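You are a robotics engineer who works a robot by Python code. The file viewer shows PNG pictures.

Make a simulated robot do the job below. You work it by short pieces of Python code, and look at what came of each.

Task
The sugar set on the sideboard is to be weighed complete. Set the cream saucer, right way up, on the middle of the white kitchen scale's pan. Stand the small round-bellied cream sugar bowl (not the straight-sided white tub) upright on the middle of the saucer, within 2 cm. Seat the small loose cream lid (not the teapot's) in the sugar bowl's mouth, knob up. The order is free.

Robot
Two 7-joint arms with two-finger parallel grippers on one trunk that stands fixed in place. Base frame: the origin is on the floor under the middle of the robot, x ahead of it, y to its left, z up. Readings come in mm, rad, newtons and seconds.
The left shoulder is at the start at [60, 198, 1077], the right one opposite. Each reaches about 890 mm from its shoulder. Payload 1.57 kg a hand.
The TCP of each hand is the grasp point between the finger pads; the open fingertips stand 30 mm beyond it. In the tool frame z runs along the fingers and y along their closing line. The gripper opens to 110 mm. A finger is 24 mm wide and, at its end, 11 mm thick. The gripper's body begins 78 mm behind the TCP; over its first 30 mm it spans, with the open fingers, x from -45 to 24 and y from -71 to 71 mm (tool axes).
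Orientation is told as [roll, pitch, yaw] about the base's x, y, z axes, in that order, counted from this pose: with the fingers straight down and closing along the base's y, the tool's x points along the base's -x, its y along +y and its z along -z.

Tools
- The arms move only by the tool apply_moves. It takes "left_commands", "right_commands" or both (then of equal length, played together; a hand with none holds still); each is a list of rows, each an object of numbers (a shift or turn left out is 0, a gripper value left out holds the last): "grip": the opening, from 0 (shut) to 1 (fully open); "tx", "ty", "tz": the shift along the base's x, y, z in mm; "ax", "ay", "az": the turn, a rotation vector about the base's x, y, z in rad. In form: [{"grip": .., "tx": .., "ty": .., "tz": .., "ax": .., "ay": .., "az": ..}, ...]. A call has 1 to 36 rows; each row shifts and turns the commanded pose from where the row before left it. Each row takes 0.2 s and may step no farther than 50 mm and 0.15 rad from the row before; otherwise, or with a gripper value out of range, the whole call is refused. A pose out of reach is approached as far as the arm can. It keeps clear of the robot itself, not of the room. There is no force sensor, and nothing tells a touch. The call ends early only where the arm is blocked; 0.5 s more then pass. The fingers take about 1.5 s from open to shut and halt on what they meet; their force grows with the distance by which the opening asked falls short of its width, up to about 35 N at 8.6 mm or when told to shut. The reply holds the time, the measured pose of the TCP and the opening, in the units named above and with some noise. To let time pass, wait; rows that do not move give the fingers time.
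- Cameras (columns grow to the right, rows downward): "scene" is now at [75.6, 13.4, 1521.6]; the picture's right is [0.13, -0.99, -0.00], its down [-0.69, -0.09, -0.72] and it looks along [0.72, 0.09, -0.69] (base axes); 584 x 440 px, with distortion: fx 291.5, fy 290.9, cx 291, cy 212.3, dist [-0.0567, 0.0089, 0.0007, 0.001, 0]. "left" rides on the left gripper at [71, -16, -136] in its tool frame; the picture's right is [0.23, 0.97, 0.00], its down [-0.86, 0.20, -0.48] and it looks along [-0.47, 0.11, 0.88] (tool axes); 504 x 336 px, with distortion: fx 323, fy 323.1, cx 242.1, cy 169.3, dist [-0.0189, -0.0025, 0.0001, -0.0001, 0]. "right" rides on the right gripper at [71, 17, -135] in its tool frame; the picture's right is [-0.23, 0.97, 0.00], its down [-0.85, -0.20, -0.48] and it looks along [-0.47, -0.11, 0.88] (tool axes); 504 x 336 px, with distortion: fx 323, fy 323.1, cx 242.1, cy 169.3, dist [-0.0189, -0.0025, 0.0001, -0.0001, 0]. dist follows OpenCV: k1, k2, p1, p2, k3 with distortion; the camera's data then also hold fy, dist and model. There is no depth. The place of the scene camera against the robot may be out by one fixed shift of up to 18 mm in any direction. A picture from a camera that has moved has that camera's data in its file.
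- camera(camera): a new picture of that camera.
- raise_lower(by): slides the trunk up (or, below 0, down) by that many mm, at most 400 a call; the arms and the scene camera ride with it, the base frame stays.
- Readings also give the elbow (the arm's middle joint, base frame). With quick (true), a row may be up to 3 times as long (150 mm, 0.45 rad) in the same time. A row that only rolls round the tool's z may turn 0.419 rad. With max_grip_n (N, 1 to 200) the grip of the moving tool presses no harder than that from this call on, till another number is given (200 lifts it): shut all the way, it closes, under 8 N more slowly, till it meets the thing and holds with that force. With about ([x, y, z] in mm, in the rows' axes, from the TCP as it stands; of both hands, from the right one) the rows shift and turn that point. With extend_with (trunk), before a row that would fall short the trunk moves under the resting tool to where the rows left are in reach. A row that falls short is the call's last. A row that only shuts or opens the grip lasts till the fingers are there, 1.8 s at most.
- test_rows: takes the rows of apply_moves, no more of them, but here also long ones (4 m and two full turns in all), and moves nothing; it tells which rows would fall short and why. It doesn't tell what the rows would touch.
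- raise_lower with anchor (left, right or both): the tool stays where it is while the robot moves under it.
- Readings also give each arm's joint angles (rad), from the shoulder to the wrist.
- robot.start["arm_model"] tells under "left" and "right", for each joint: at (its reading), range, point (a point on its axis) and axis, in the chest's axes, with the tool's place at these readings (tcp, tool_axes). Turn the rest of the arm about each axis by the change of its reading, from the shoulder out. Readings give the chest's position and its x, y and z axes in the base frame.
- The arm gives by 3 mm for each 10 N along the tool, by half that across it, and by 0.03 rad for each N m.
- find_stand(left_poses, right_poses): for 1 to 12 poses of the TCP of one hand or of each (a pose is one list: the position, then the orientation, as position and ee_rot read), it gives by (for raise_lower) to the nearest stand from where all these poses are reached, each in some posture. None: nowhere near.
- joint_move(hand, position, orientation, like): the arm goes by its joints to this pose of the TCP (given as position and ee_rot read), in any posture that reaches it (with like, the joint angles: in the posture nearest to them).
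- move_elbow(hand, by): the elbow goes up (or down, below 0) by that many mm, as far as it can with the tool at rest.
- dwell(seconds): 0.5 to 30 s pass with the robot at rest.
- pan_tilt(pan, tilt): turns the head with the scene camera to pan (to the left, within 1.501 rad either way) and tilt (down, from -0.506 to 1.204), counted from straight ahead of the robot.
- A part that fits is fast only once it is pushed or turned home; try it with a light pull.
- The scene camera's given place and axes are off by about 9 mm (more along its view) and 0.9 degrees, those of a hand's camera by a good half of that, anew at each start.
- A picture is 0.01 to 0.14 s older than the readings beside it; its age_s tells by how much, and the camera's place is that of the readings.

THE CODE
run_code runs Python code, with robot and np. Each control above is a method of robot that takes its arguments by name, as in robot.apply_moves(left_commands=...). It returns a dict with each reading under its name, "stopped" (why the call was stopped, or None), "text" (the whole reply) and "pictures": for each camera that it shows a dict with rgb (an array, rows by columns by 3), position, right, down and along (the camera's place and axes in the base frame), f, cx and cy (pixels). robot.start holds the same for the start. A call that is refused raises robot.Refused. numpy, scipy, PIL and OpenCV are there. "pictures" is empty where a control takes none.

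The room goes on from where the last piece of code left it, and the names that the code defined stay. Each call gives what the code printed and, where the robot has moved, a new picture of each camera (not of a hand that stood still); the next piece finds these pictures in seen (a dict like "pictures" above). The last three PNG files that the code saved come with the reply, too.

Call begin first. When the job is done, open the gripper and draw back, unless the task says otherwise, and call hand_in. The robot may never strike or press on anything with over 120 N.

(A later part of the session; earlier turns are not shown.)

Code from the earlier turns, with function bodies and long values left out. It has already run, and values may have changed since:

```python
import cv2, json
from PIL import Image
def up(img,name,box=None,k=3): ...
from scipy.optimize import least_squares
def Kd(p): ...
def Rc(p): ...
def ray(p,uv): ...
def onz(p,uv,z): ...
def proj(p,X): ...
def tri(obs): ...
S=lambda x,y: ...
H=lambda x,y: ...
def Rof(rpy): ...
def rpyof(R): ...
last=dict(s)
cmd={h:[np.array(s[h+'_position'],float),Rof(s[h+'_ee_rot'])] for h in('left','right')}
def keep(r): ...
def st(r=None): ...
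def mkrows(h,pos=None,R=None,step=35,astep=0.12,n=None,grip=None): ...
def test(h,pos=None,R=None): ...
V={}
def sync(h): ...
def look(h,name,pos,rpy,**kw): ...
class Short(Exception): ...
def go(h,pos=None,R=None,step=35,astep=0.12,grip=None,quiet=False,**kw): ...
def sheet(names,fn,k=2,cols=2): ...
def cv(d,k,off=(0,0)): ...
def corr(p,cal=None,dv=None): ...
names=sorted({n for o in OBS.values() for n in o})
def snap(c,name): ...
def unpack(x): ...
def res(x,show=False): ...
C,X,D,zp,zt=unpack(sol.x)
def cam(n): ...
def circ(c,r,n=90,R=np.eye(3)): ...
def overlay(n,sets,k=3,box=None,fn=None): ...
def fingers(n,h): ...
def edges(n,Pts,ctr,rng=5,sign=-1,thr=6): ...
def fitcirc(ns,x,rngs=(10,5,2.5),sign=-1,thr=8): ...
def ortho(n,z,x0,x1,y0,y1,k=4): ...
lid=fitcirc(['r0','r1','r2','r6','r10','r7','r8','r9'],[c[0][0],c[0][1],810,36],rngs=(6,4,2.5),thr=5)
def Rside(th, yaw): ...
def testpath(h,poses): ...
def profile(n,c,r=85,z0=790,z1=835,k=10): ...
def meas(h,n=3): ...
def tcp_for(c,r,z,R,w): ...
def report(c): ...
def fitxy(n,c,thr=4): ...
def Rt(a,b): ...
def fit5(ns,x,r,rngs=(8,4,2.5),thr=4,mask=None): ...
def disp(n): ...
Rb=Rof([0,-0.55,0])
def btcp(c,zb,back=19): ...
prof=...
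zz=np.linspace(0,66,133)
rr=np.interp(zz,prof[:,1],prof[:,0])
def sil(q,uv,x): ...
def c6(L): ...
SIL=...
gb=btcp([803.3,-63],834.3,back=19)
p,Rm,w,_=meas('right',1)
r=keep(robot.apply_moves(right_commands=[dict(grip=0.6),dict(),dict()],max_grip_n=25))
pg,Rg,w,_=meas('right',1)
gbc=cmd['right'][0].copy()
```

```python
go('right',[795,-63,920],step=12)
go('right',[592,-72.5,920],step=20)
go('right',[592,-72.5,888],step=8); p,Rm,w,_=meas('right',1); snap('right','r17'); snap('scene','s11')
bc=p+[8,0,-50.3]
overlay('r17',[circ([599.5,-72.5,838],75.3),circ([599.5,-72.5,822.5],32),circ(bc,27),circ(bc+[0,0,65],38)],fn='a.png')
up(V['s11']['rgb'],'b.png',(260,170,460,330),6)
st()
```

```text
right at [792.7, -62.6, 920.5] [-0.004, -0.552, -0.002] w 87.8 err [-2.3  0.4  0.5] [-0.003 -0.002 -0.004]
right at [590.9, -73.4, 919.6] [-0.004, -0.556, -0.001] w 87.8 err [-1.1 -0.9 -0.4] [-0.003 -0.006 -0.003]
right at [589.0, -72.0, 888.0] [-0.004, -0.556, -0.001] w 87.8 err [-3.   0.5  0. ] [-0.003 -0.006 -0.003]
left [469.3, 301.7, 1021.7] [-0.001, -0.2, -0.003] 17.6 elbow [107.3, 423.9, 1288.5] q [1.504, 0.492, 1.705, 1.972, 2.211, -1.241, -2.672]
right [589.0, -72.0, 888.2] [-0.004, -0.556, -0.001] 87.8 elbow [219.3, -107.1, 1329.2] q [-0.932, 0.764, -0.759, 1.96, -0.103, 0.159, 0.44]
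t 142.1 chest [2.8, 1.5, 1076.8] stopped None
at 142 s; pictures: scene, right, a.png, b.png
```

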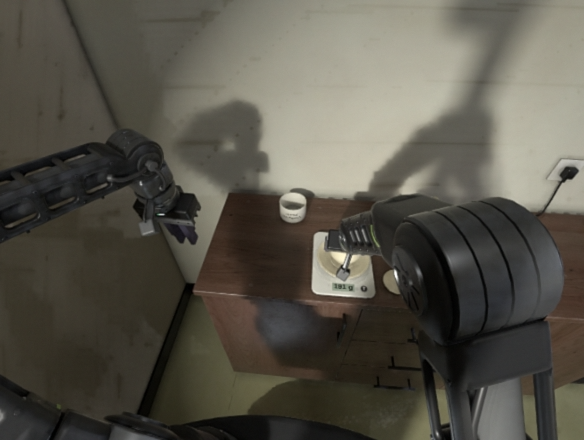

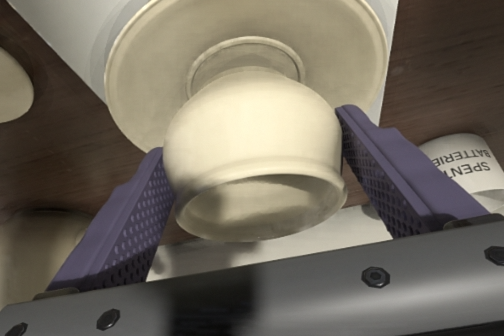

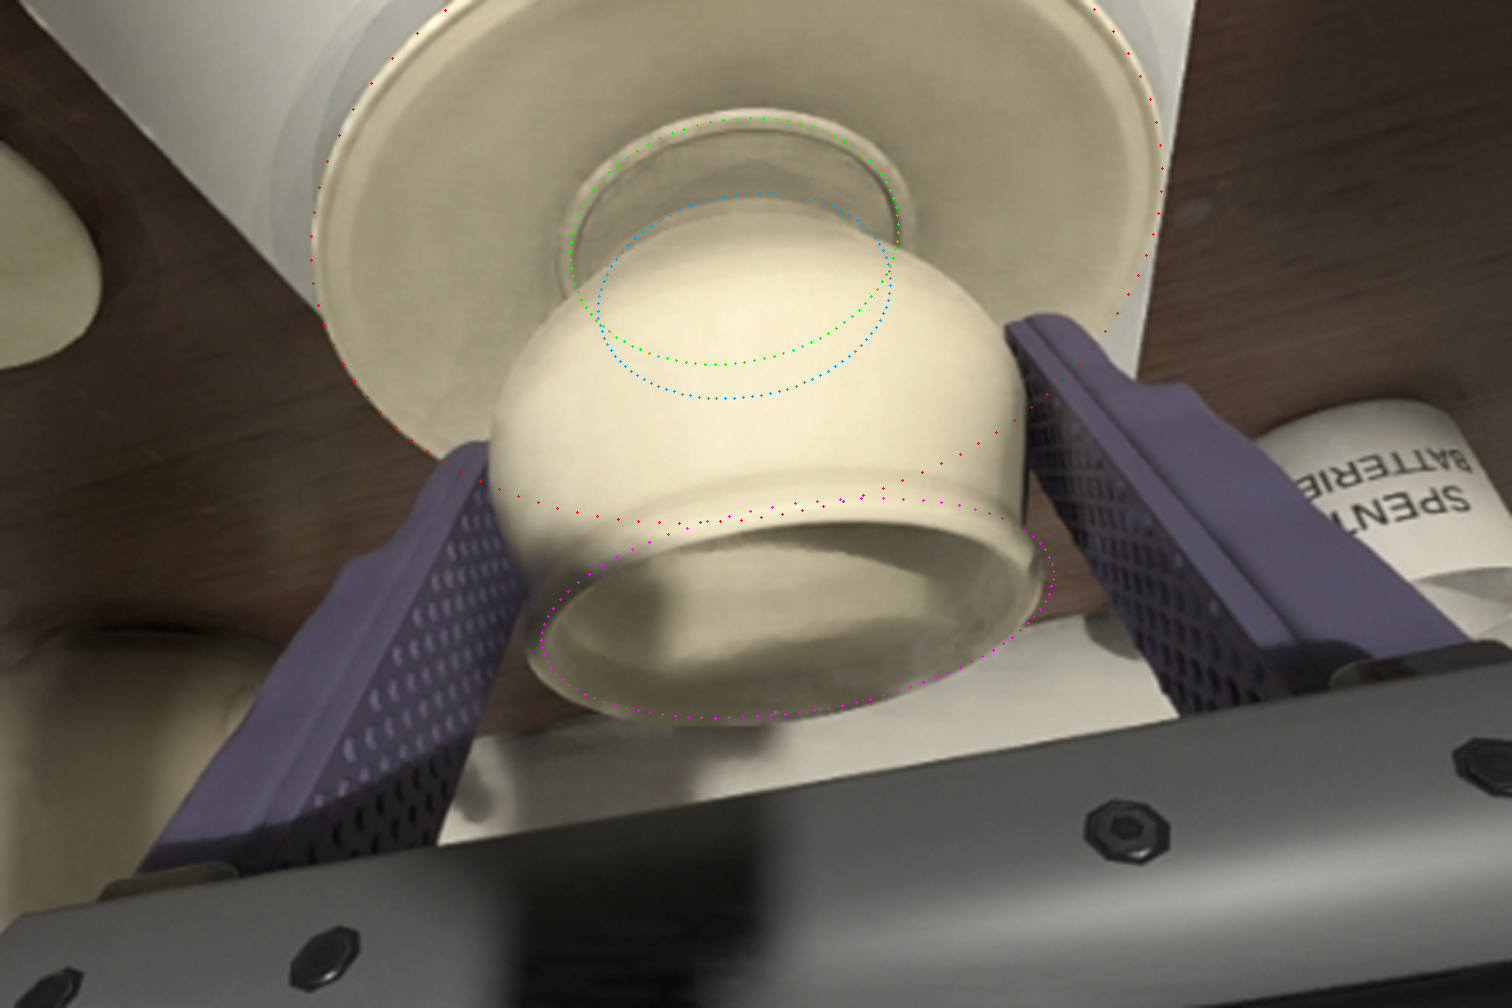

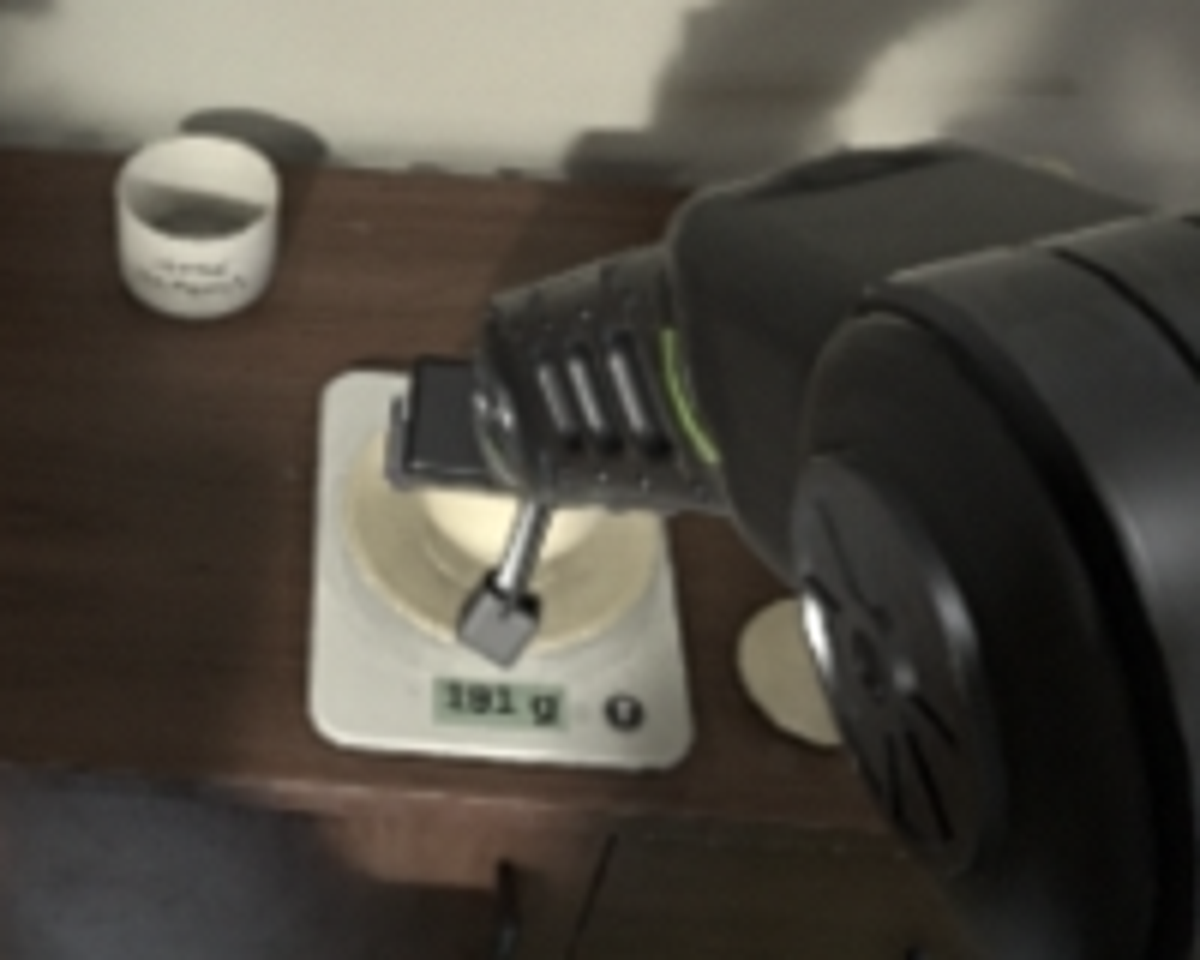

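```python
def sdisp(): 
    snap('scene','tmp'); return cv2.resize(V['tmp']['rgb'][276:298,324:374],None,fx=8,fy=8,interpolation=cv2.INTER_CUBIC)
ims=[]
go('right',[593,-71.2,879],step=4)
for z in (876,874,872.5):
    go('right',[593,-71.2,z],step=3); keep(robot.dwell(seconds=0.7)); ims.append(sdisp())
snap('right','r18')
Image.fromarray(np.vstack(ims)).save('a.png'); up(V['r18']['rgb'],'b.png',(90,0,410,260),4)
```

```text
right at [590.1, -71.9, 879.4] [-0.005, -0.556, -0.001] w 87.8 err [-2.9 -0.7  0.4] [-0.004 -0.006 -0.004]
right at [590.7, -71.8, 874.8] [-0.004, -0.556, -0.001] w 87.8 err [-2.3 -0.6 -1.2] [-0.003 -0.006 -0.003]
right at [589.2, -71.5, 874.1] [-0.005, -0.557, -0.002] w 87.8 err [-3.8 -0.3  0.1] [-0.004 -0.007 -0.005]
right at [589.2, -71.5, 874.1] [-0.005, -0.557, 0.0] w 87.8 err [-3.8 -0.3  1.6] [-0.004 -0.007 -0.003]
at 147 s; pictures: scene, right, a.png, b.png
```

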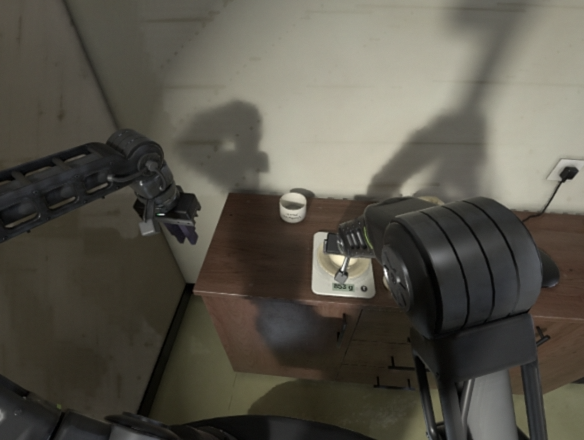

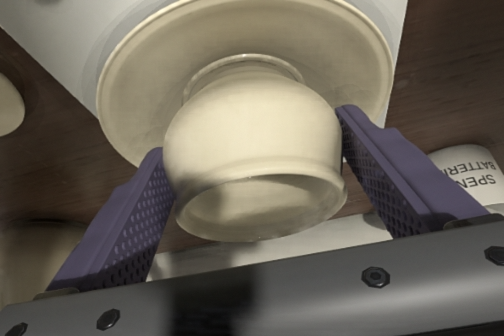

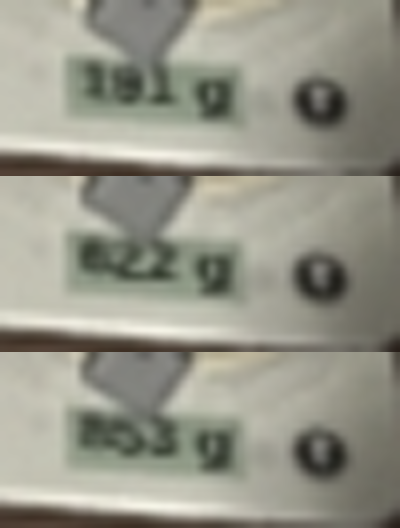

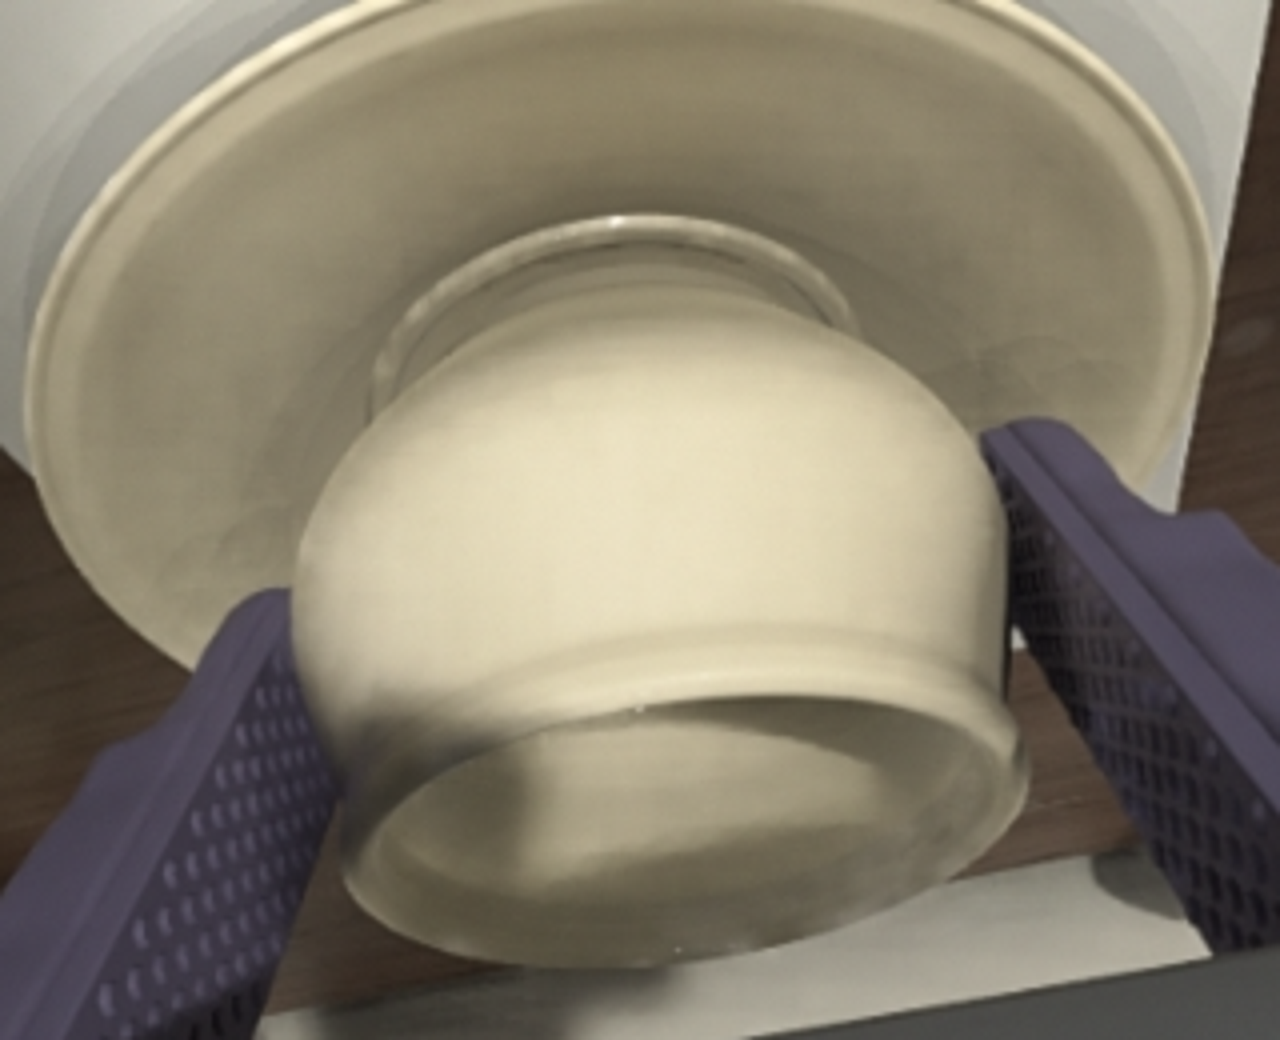

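```python
go('right',[592,-71.3,874.0],step=3)
r=keep(robot.apply_moves(right_commands=[dict(grip=0.85),dict(),dict(grip=0.96),dict()])); keep(robot.dwell(seconds=0.7)); print(r['right_width'])
ims=[sdisp()]; snap('right','r19')
assert last['right_width']>100
go('right',cmd['right'][0]-30*Rb[:,2],step=7)
go('right',cmd['right'][0]+[-15,0,65],step=15,grip=1.0); keep(robot.dwell(seconds=0.5)); snap('right','r20')
look('right','r21',[575,-75,990],[0,0,0])
look('right','r22',[545,-228,930],[0,0,0]); snap('scene','s12')
up(V['r21']['rgb'],'a.png',None,3); up(V['r22']['rgb'],'b.png',None,3); up(V['r20']['rgb'],'c.png',None,3)
st()
```

```text
right at [588.8, -72.4, 874.9] [-0.005, -0.556, 0.0] w 87.8 err [-3.2 -1.1  0.9] [-0.004 -0.006 -0.003]
105.9
right at [574.3, -69.9, 898.7] [-0.007, -0.554, 0.001] w 105.9 err [-2.   1.4 -0.9] [-0.006 -0.004 -0.003]
right at [558.3, -72.2, 964.6] [-0.007, -0.552, 0.003] w 109.9 err [-3.  -0.9  0. ] [-0.006 -0.002 -0.001]
right at [572.2, -75.8, 990.3] [-0.001, -0.005, -0.002] w 109.9 err [-2.8 -0.8  0.3] [-0.001 -0.005 -0.002]
right at [541.1, -228.7, 931.6] [0.001, -0.004, -0.002] w 109.9 err [-3.9 -0.7  1.6] [ 0.001 -0.004 -0.002]
left [469.3, 301.3, 1021.9] [-0.001, -0.2, -0.003] 17.6 elbow [107.5, 425.7, 1289.4] q [1.504, 0.492, 1.705, 1.972, 2.211, -1.241, -2.672]
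right [541.3, -228.8, 931.7] [-0.001, -0.004, -0.002] 109.9 elbow [241.9, -202.1, 1329.7] q [-0.545, 0.606, -0.717, 1.649, 0.04, 0.981, -0.093]
t 157.0 chest [2.7, 1.0, 1076.8] stopped None
at 157 s; pictures: scene, right, a.png, b.png, c.png
```

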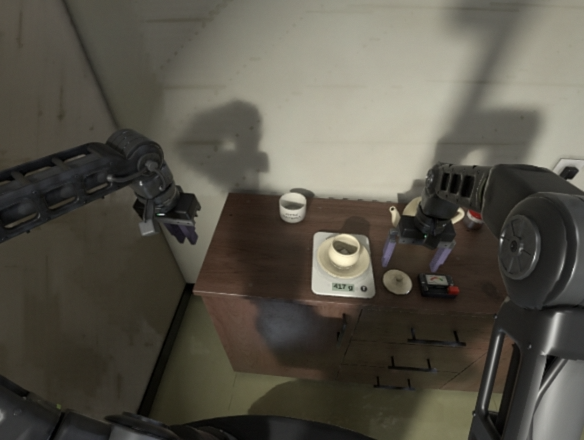

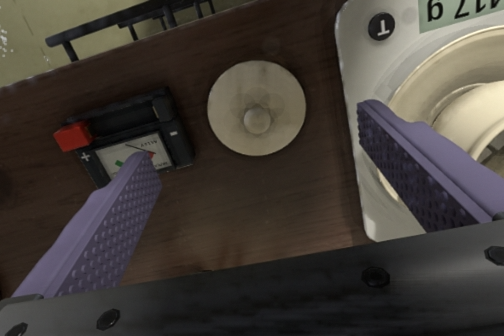

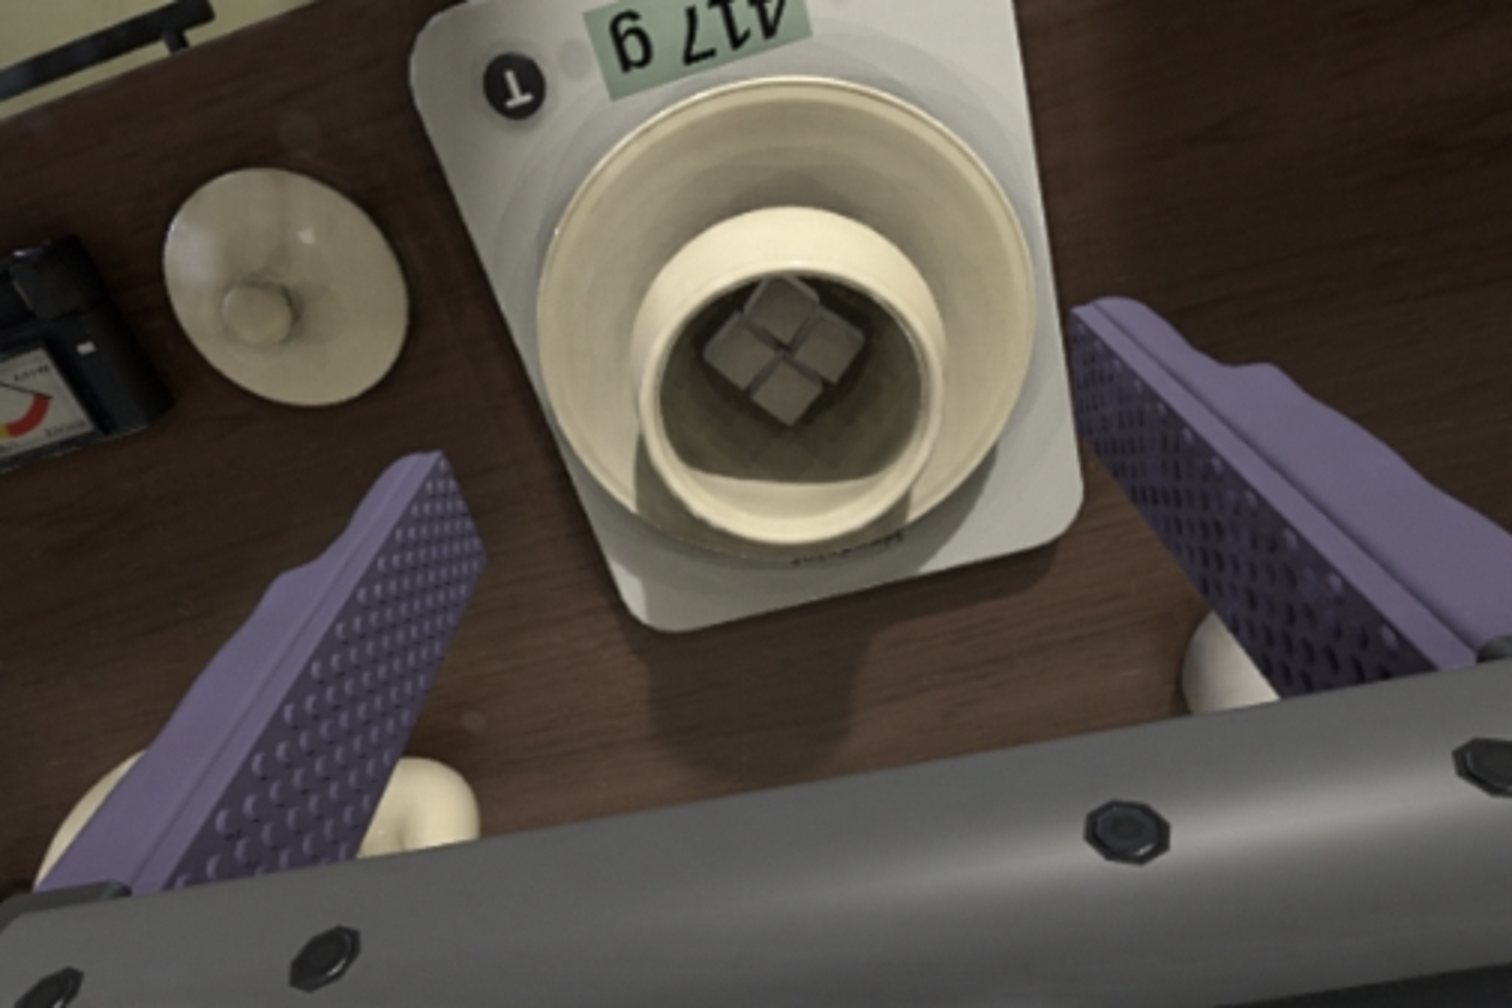

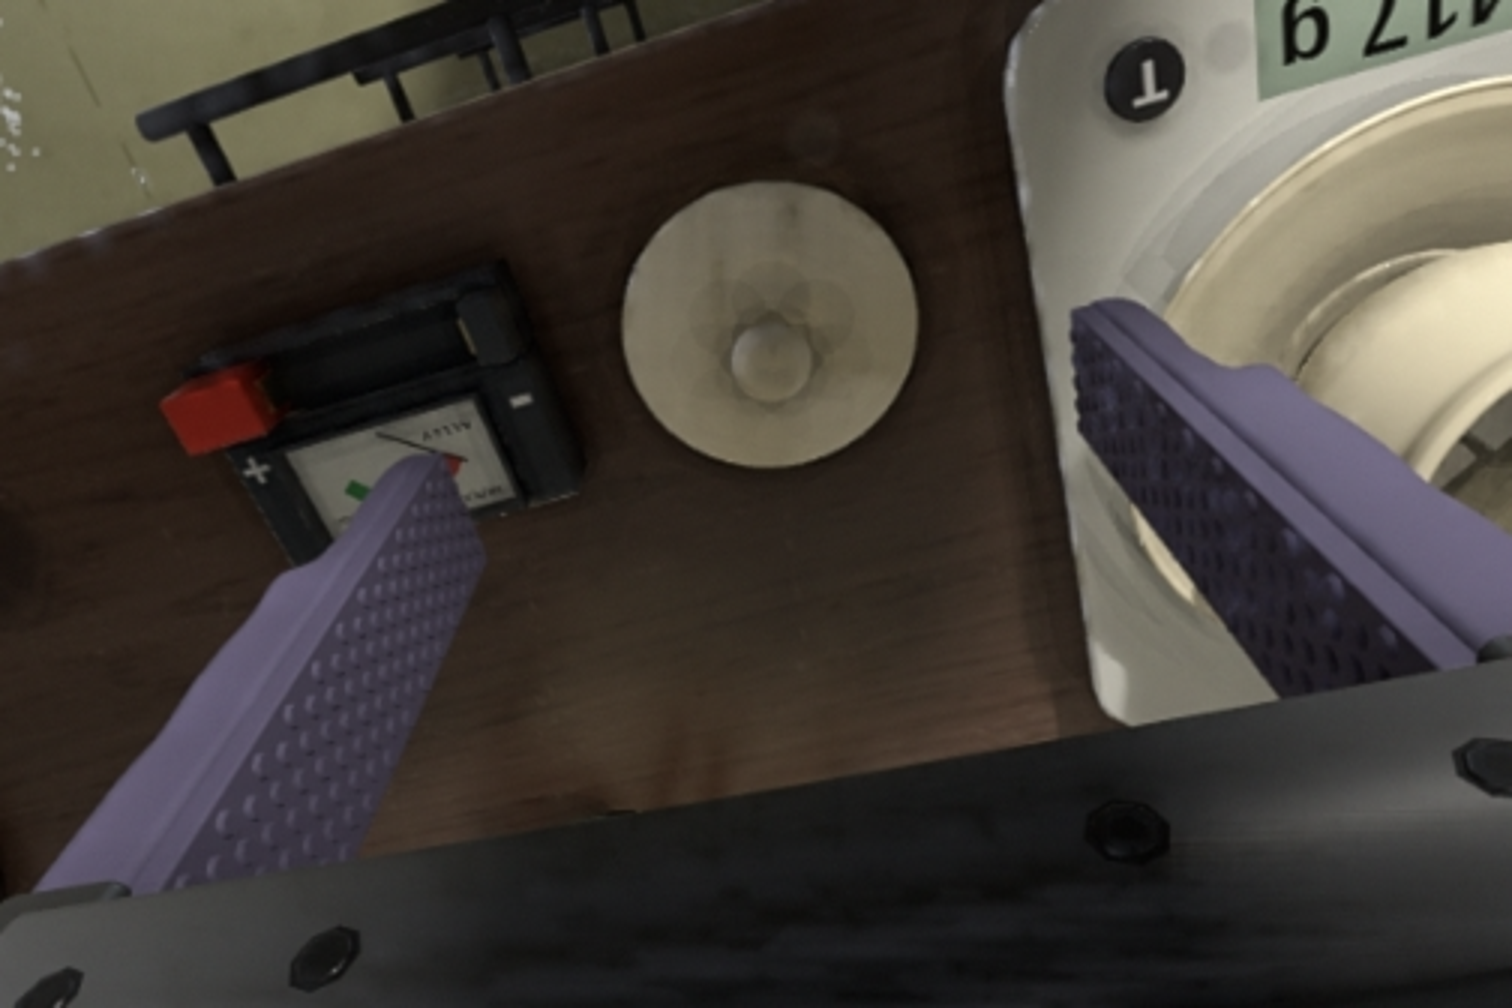

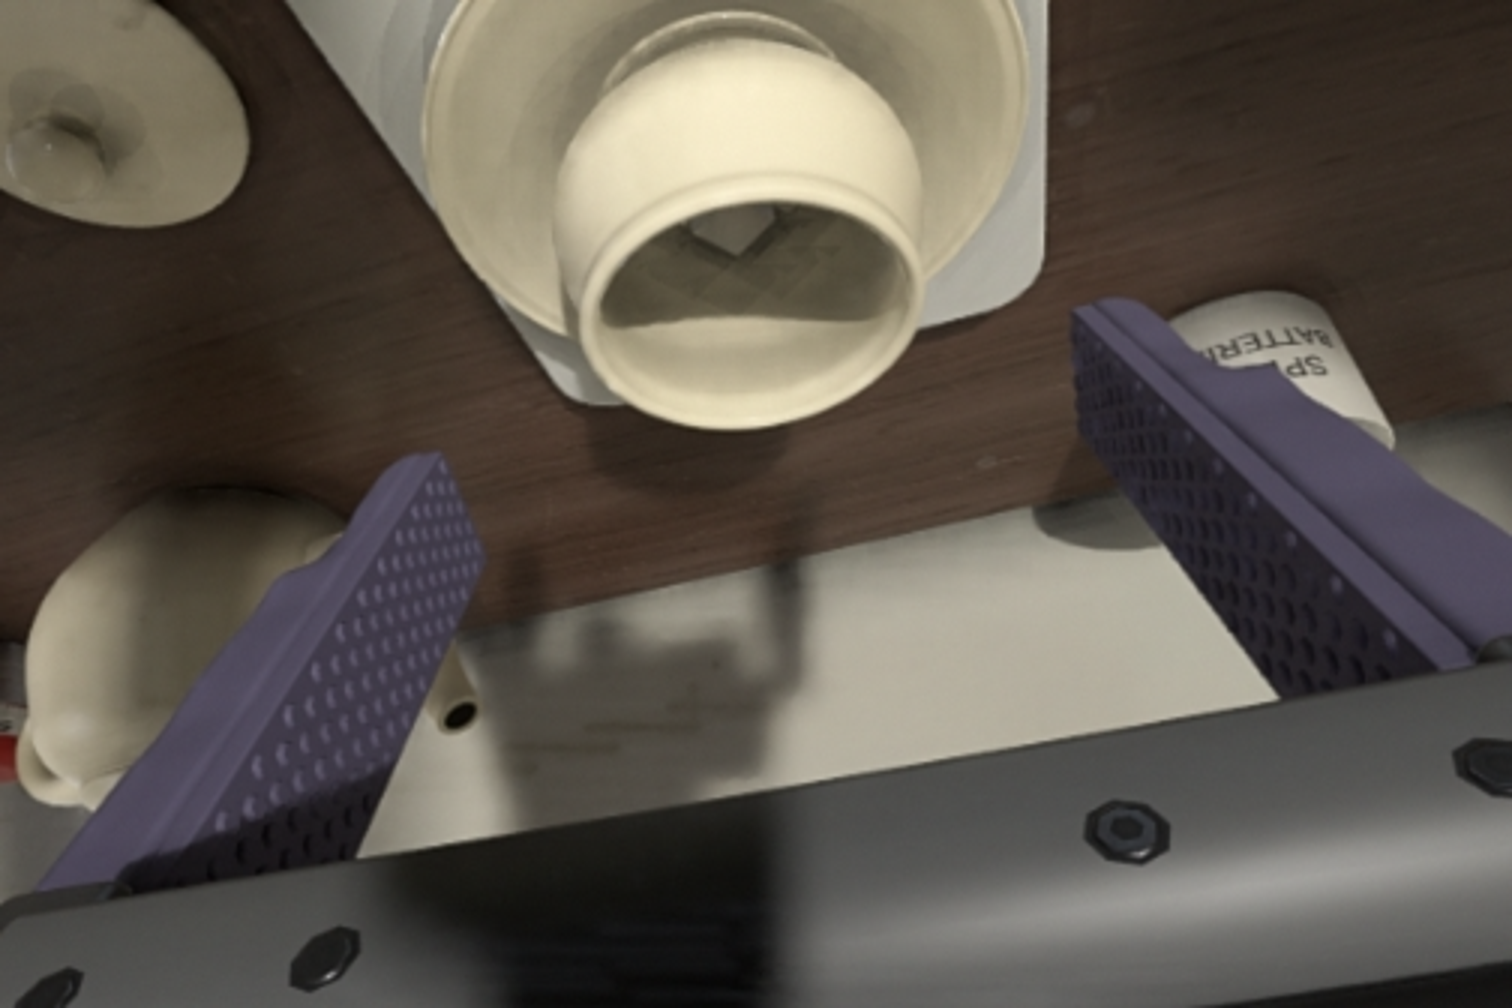

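```python
lid2=fitxy('r22',lid); print('lid',lid2, fitxy('r21',lid))
print('saucer r21',fitxy('r21',[599.5,-72.5,838,75.3]))
SIL['r20']=(np.array([(650,70),(590,135),(557,215),(562,280),(740,38),(830,62),(895,122),(921,200),(923,285),(580,335),(610,390),(680,424),(740,430),(820,412),(890,365)])+.5)/3-.5
SIL['r21']=(np.array([(790,207),(720,220),(660,272),(632,350),(860,223),(920,280),(945,360),(641,420),(680,500),(785,545),(880,510),(935,435)])+.5)/3-.5
for n in ('r20','r21'):
    f=least_squares(lambda x:sil(cam(n),SIL[n],[*x,824.3]),[599,-72]); print(n,f.x.round(1),np.abs(f.fun).max().round(1))
f=least_squares(lambda x:np.concatenate([sil(cam(n),SIL[n],x) for n in('r20','r21')]),[599,-72,824]); print(f.x.round(1))
go('right',[555,-228,895],step=12,grip=0.36); keep(robot.dwell(seconds=0.7)); snap('right','r23'); print('lid',fitxy('r23',lid))
Image.fromarray(profile('r10',lid,r=50,z0=790,z1=855,k=12)).save('a.png')
overlay('r23',[fingers('r23','right'),circ(lid[:3],lid[3]),circ([lid[0],lid[1],831],9.5)],fn='b.png');
```

```text
lid [ 553.  -228.8  809.8   39.3] [ 553.4 -226.8  809.8   39.3]
saucer r21 [599.3 -72.1 838.   75.3]
r20 [599.9 -71.9] 1.6
r21 [599.  -72.7] 1.4
[598.8 -72.2 825.3]
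right at [553.4, -229.5, 894.5] [-0.003, 0.001, -0.001] w 74.4 err [-1.6 -1.5 -0.5] [-0.003  0.001 -0.001]
lid [ 553.7 -228.5  809.8   39.3]
at 159 s; pictures: scene, right, a.png, b.png
```

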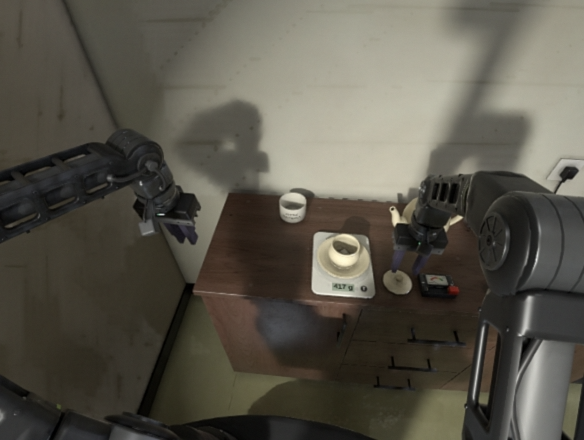

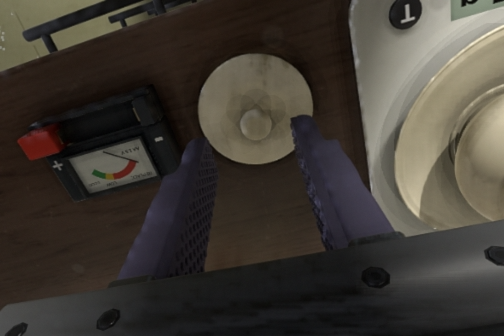

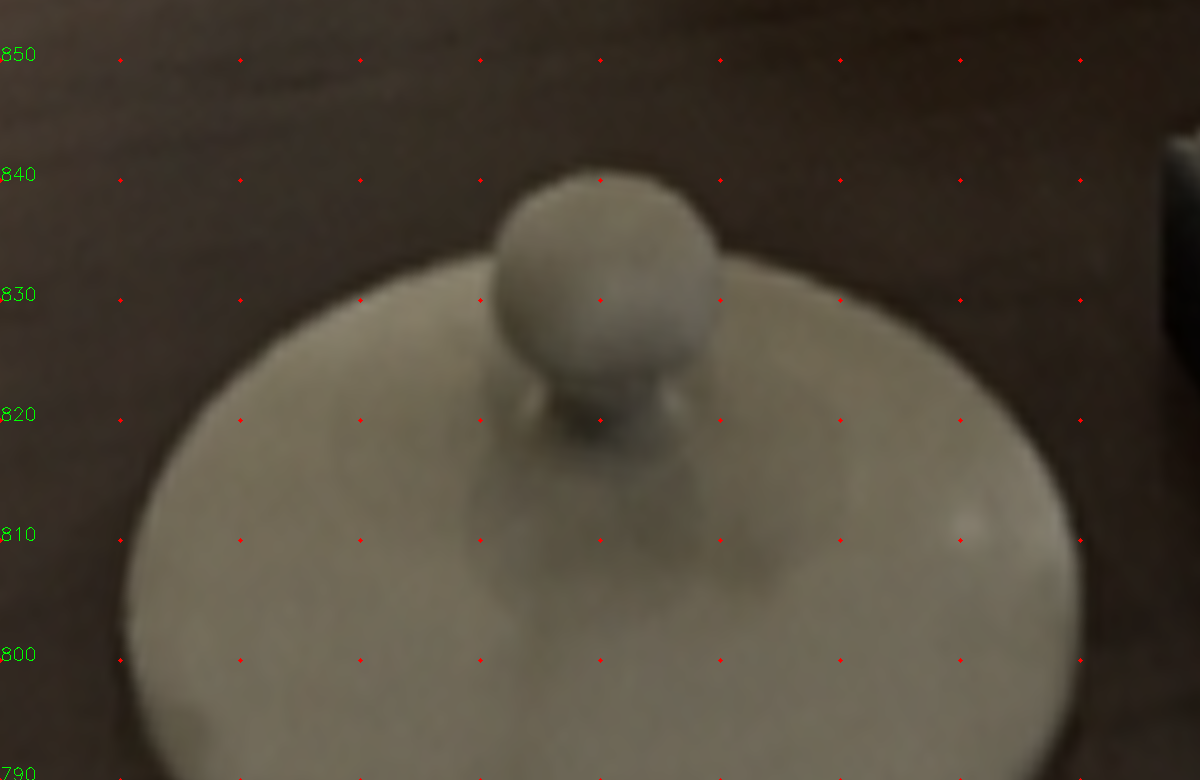

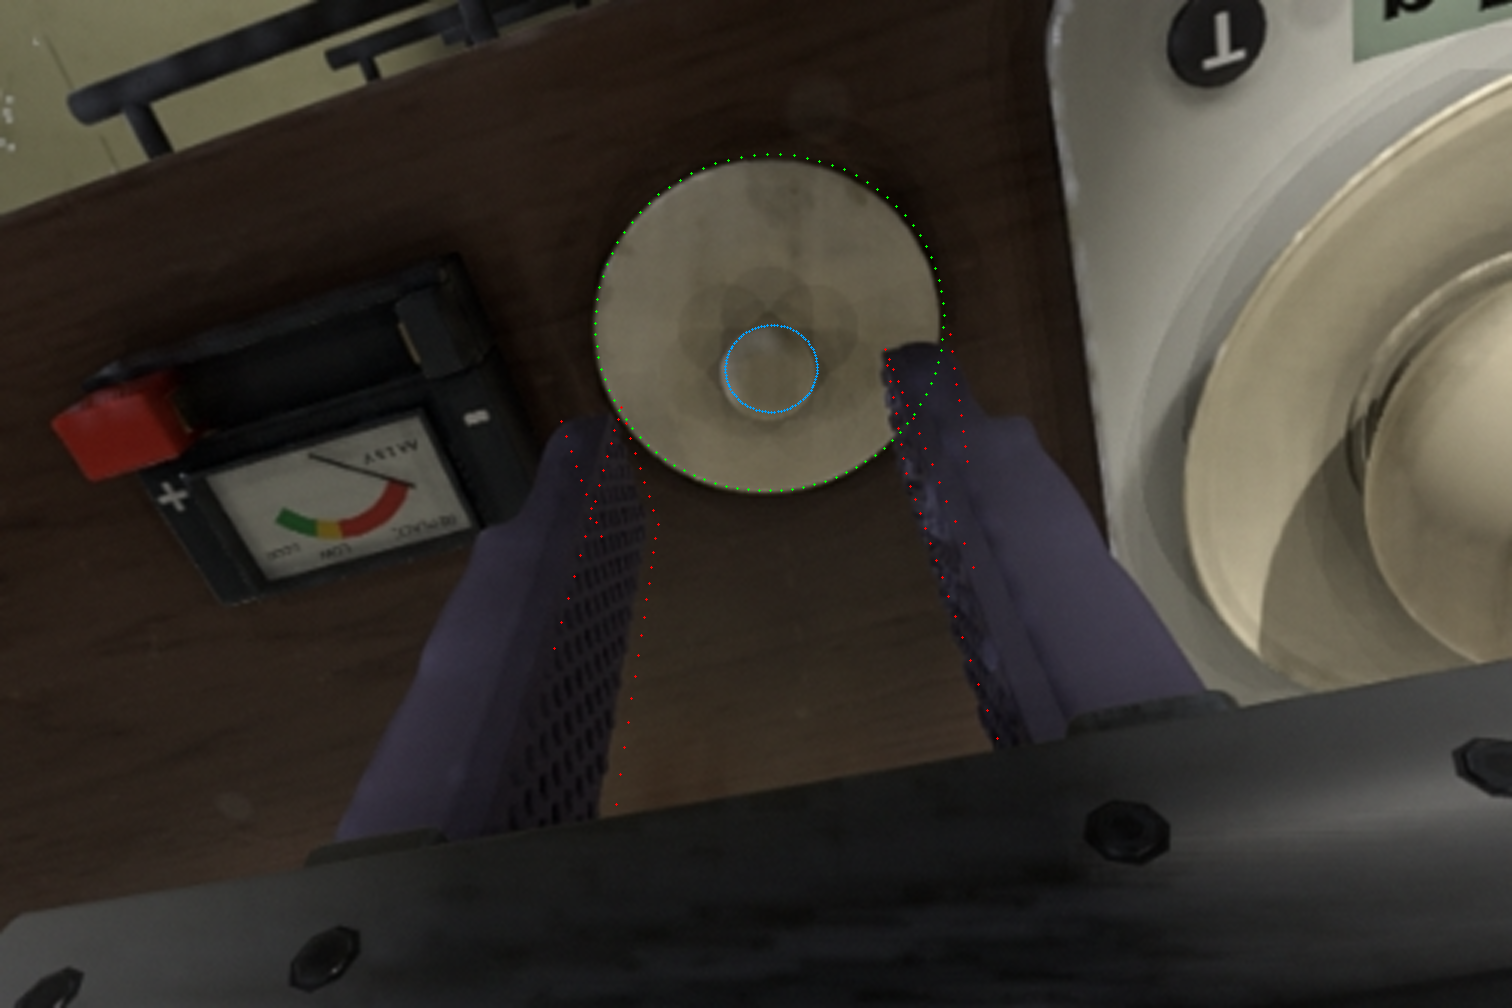

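```python
go('right',[555.3,-227.5,868],step=9); go('right',[555.3,-227.5,854.3],step=5); p,Rm,w,_=meas('right',1); snap('right','r24'); print(p,w,'lid',fitxy('r24',lid2))
overlay('r24',[fingers('r24','right'),circ([553.5,-228.5,809.8],lid[3]),circ([553.5,-228.5,831.5],9.5)],k=5,box=(150,30,370,250),fn='b.png');
```

```text
right at [552.5, -229.1, 867.8] [-0.006, -0.002, -0.002] w 39.0 err [-2.8 -1.6 -0.2] [-0.006 -0.002 -0.002]
right at [552.6, -229.5, 853.7] [-0.006, -0.002, -0.002] w 39.0 err [-2.7 -2.  -0.6] [-0.006 -0.002 -0.002]
[ 552.6 -229.3  853.9] 39.0 lid [ 552.  -227.   809.8   39.3]
at 162 s; pictures: scene, right, b.png
```

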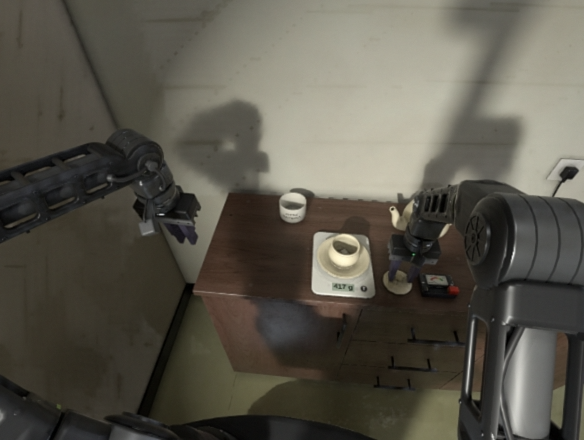

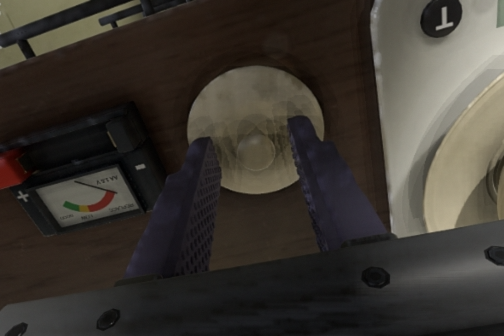

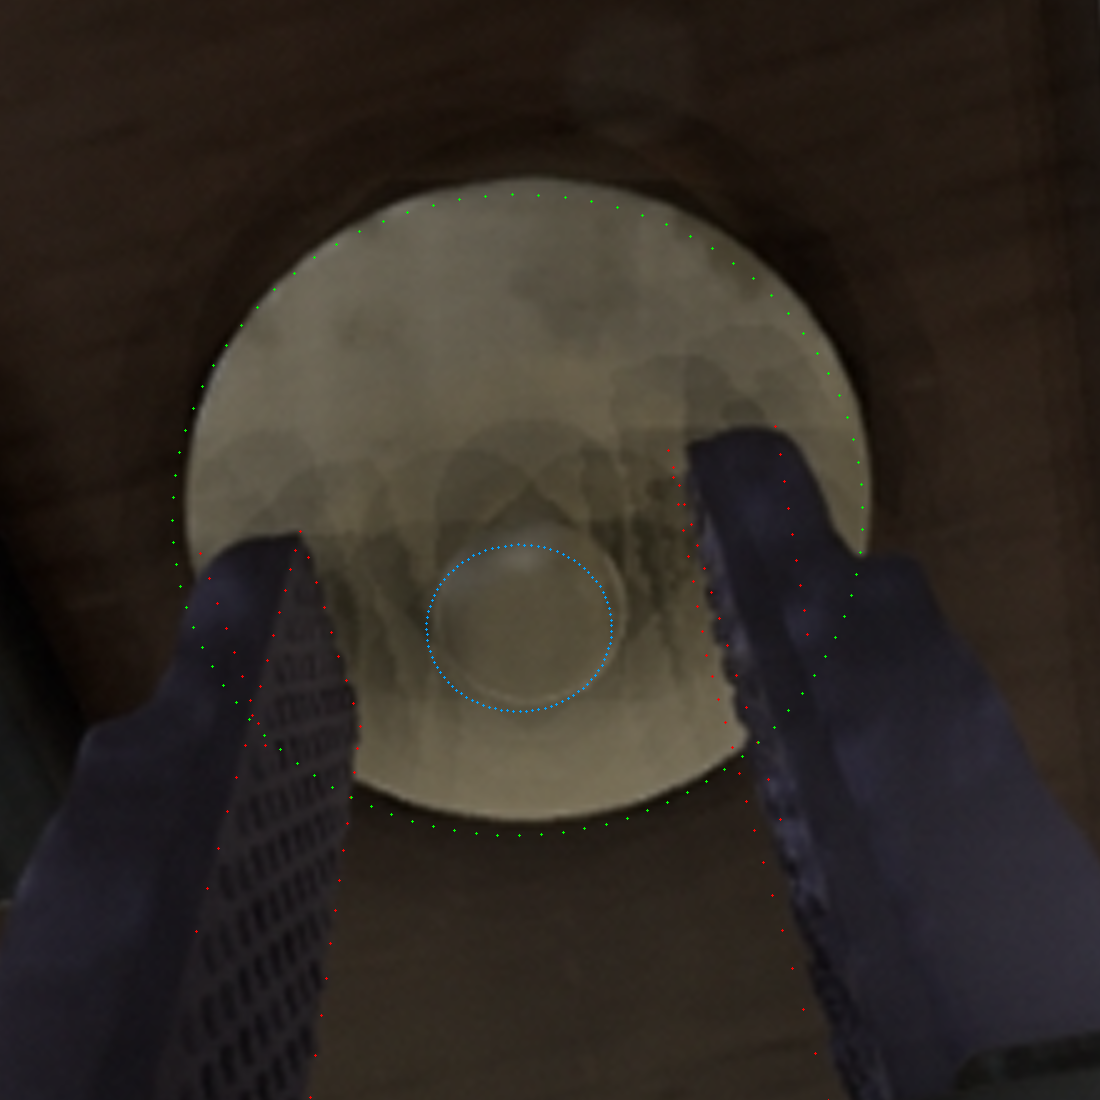

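```python
go('right',cmd['right'][0]+[0,1,0],step=3)
r=keep(robot.apply_moves(right_commands=[dict(grip=0.25),dict()]))
r=keep(robot.apply_moves(right_commands=[dict(grip=0.165),dict()],max_grip_n=20)); print(r['right_width'])
r=keep(robot.apply_moves(right_commands=[dict(grip=0.0),dict(),dict()],max_grip_n=20)); print(r['right_width'])
pl0,Rl0,w,_=meas('right',1); print(pl0,w); snap('right','r25')
go('right',cmd['right'][0]+[0,0,20],step=5); pl1,Rl1,w,_=meas('right',2); snap('right','r26')
Image.fromarray(np.hstack([cv2.resize(V[n]['rgb'][40:240,160:360],None,fx=4,fy=4,interpolation=cv2.INTER_CUBIC) for n in('r25','r26')])).save('a.png')
fit5(['r25'],[553,-228,809.8,0,0],39.3,rngs=(5,2.5),thr=3); fit5(['r26'],[553,-228,829.8,0,0],39.3,rngs=(5,2.5),thr=3)
Ro=Rside(8,15)
testpath('left',[(np.array([500,250,960]),Rside(40,25)),(np.array([540,170,905]),Ro)])
```

```text
right at [553.6, -226.3, 853.9] [-0.006, -0.004, -0.002] w 39.0 err [-1.7  0.2 -0.4] [-0.006 -0.004 -0.002]
19.3
18.9
[ 552.4 -227.5  854.5] 18.9
right at [553.3, -228.3, 872.3] [0.0, -0.003, 0.0] w 18.9 err [-2.  -1.8 -2. ] [ 0.    -0.003  0.   ]
[ 553.6 -228.4  808.7] tilt fwd/side deg -0.0 -0.5 {'r25': (93, np.float64(0.02))}
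[ 553.5 -227.8  829.3] tilt fwd/side deg -0.1 -0.5 {'r26': (92, np.float64(0.01))}
every row is in reach
at 169 s; pictures: scene, right, a.png
```

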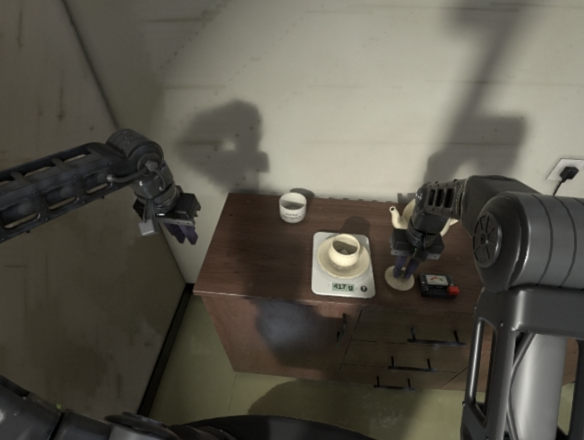

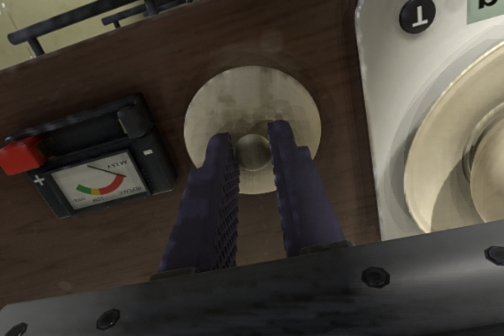

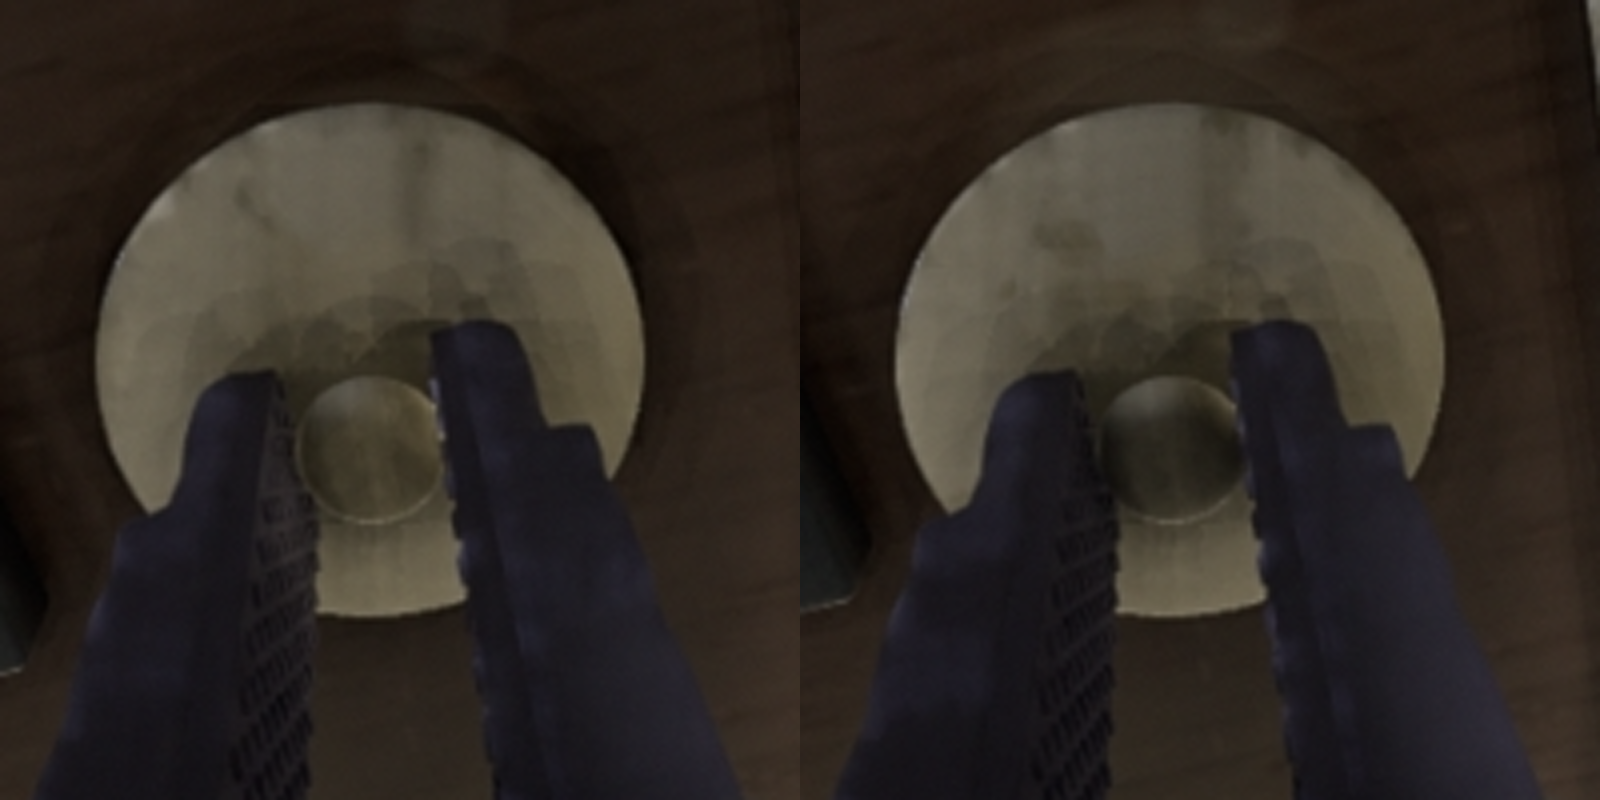

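```python
go('right',[555.3,-226.5,975],step=15)
go('right',[601,-71.5,975],step=20)
go('right',[601,-71.5,958],step=6)
testpath('left',[(np.array([500,250,960]),Rside(40,25)),(np.array([530,130,885]),Ro)])
go('left',[500,250,960],Rside(40,25)); go('left',[530,130,885],Ro,step=25)
p,Rm,w,_=meas('right',1); print(p); snap('right','r27'); snap('left','l21')
xl=fit5(['r27'],[p[0],p[1],p[2]-44.5,0,0],39.3,rngs=(4,2.5),thr=3)
overlay('r27',[circ(xl[:3],39.3),circ([599.3,-72.3,888.5],38),circ([599.3,-72.1,838],75.3)],k=4,box=(100,0,420,260),fn='a.png')
Image.fromarray(profile('l21',[599.3,-72.3],r=85,z0=810,z1=950,k=8)).save('b.png')
st()
```

```text
right at [553.3, -228.2, 973.4] [0.0, -0.002, -0.002] w 18.9 err [-2.  -1.7 -1.6] [-0.    -0.002 -0.002]
right at [598.9, -72.1, 973.5] [0.0, -0.002, 0.0] w 18.9 err [-2.1 -0.6 -1.5] [ 0.    -0.002  0.   ]
right at [598.2, -73.3, 957.4] [0.0, -0.003, 0.0] w 18.9 err [-2.8 -1.8 -0.6] [ 0.    -0.003  0.   ]
every row is in reach
left at [500.0, 252.0, 959.5] [-0.874, -0.001, 0.433] w 17.6 err [ 0.   2.  -0.5] [-0.001 -0.001 -0.003]
left at [528.7, 131.9, 887.3] [-1.435, 0.002, 0.261] w 17.6 err [-1.3  1.9  2.3] [-0.004  0.001 -0.001]
[598.2 -73.3 957.4]
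[599.6 -73.5 911.6] tilt fwd/side deg -0.8 -2.1 {'r27': (82, np.float64(0.22))}
left [528.7, 132.3, 887.4] [-1.433, 0.002, 0.263] 17.6 elbow [138.5, 443.4, 903.9] q [1.429, 1.819, 1.508, 1.768, 2.323, -1.004, -2.925]
right [598.2, -73.3, 957.4] [0.0, -0.002, 0.0] 18.9 elbow [274.9, -129.3, 1292.8] q [-0.642, 0.867, -0.6, 1.25, 0.11, 1.194, 0.166]
t 179.9 chest [2.0, 0.0, 1078.4] stopped None
at 180 s; pictures: scene, right, left, a.png, b.png
```

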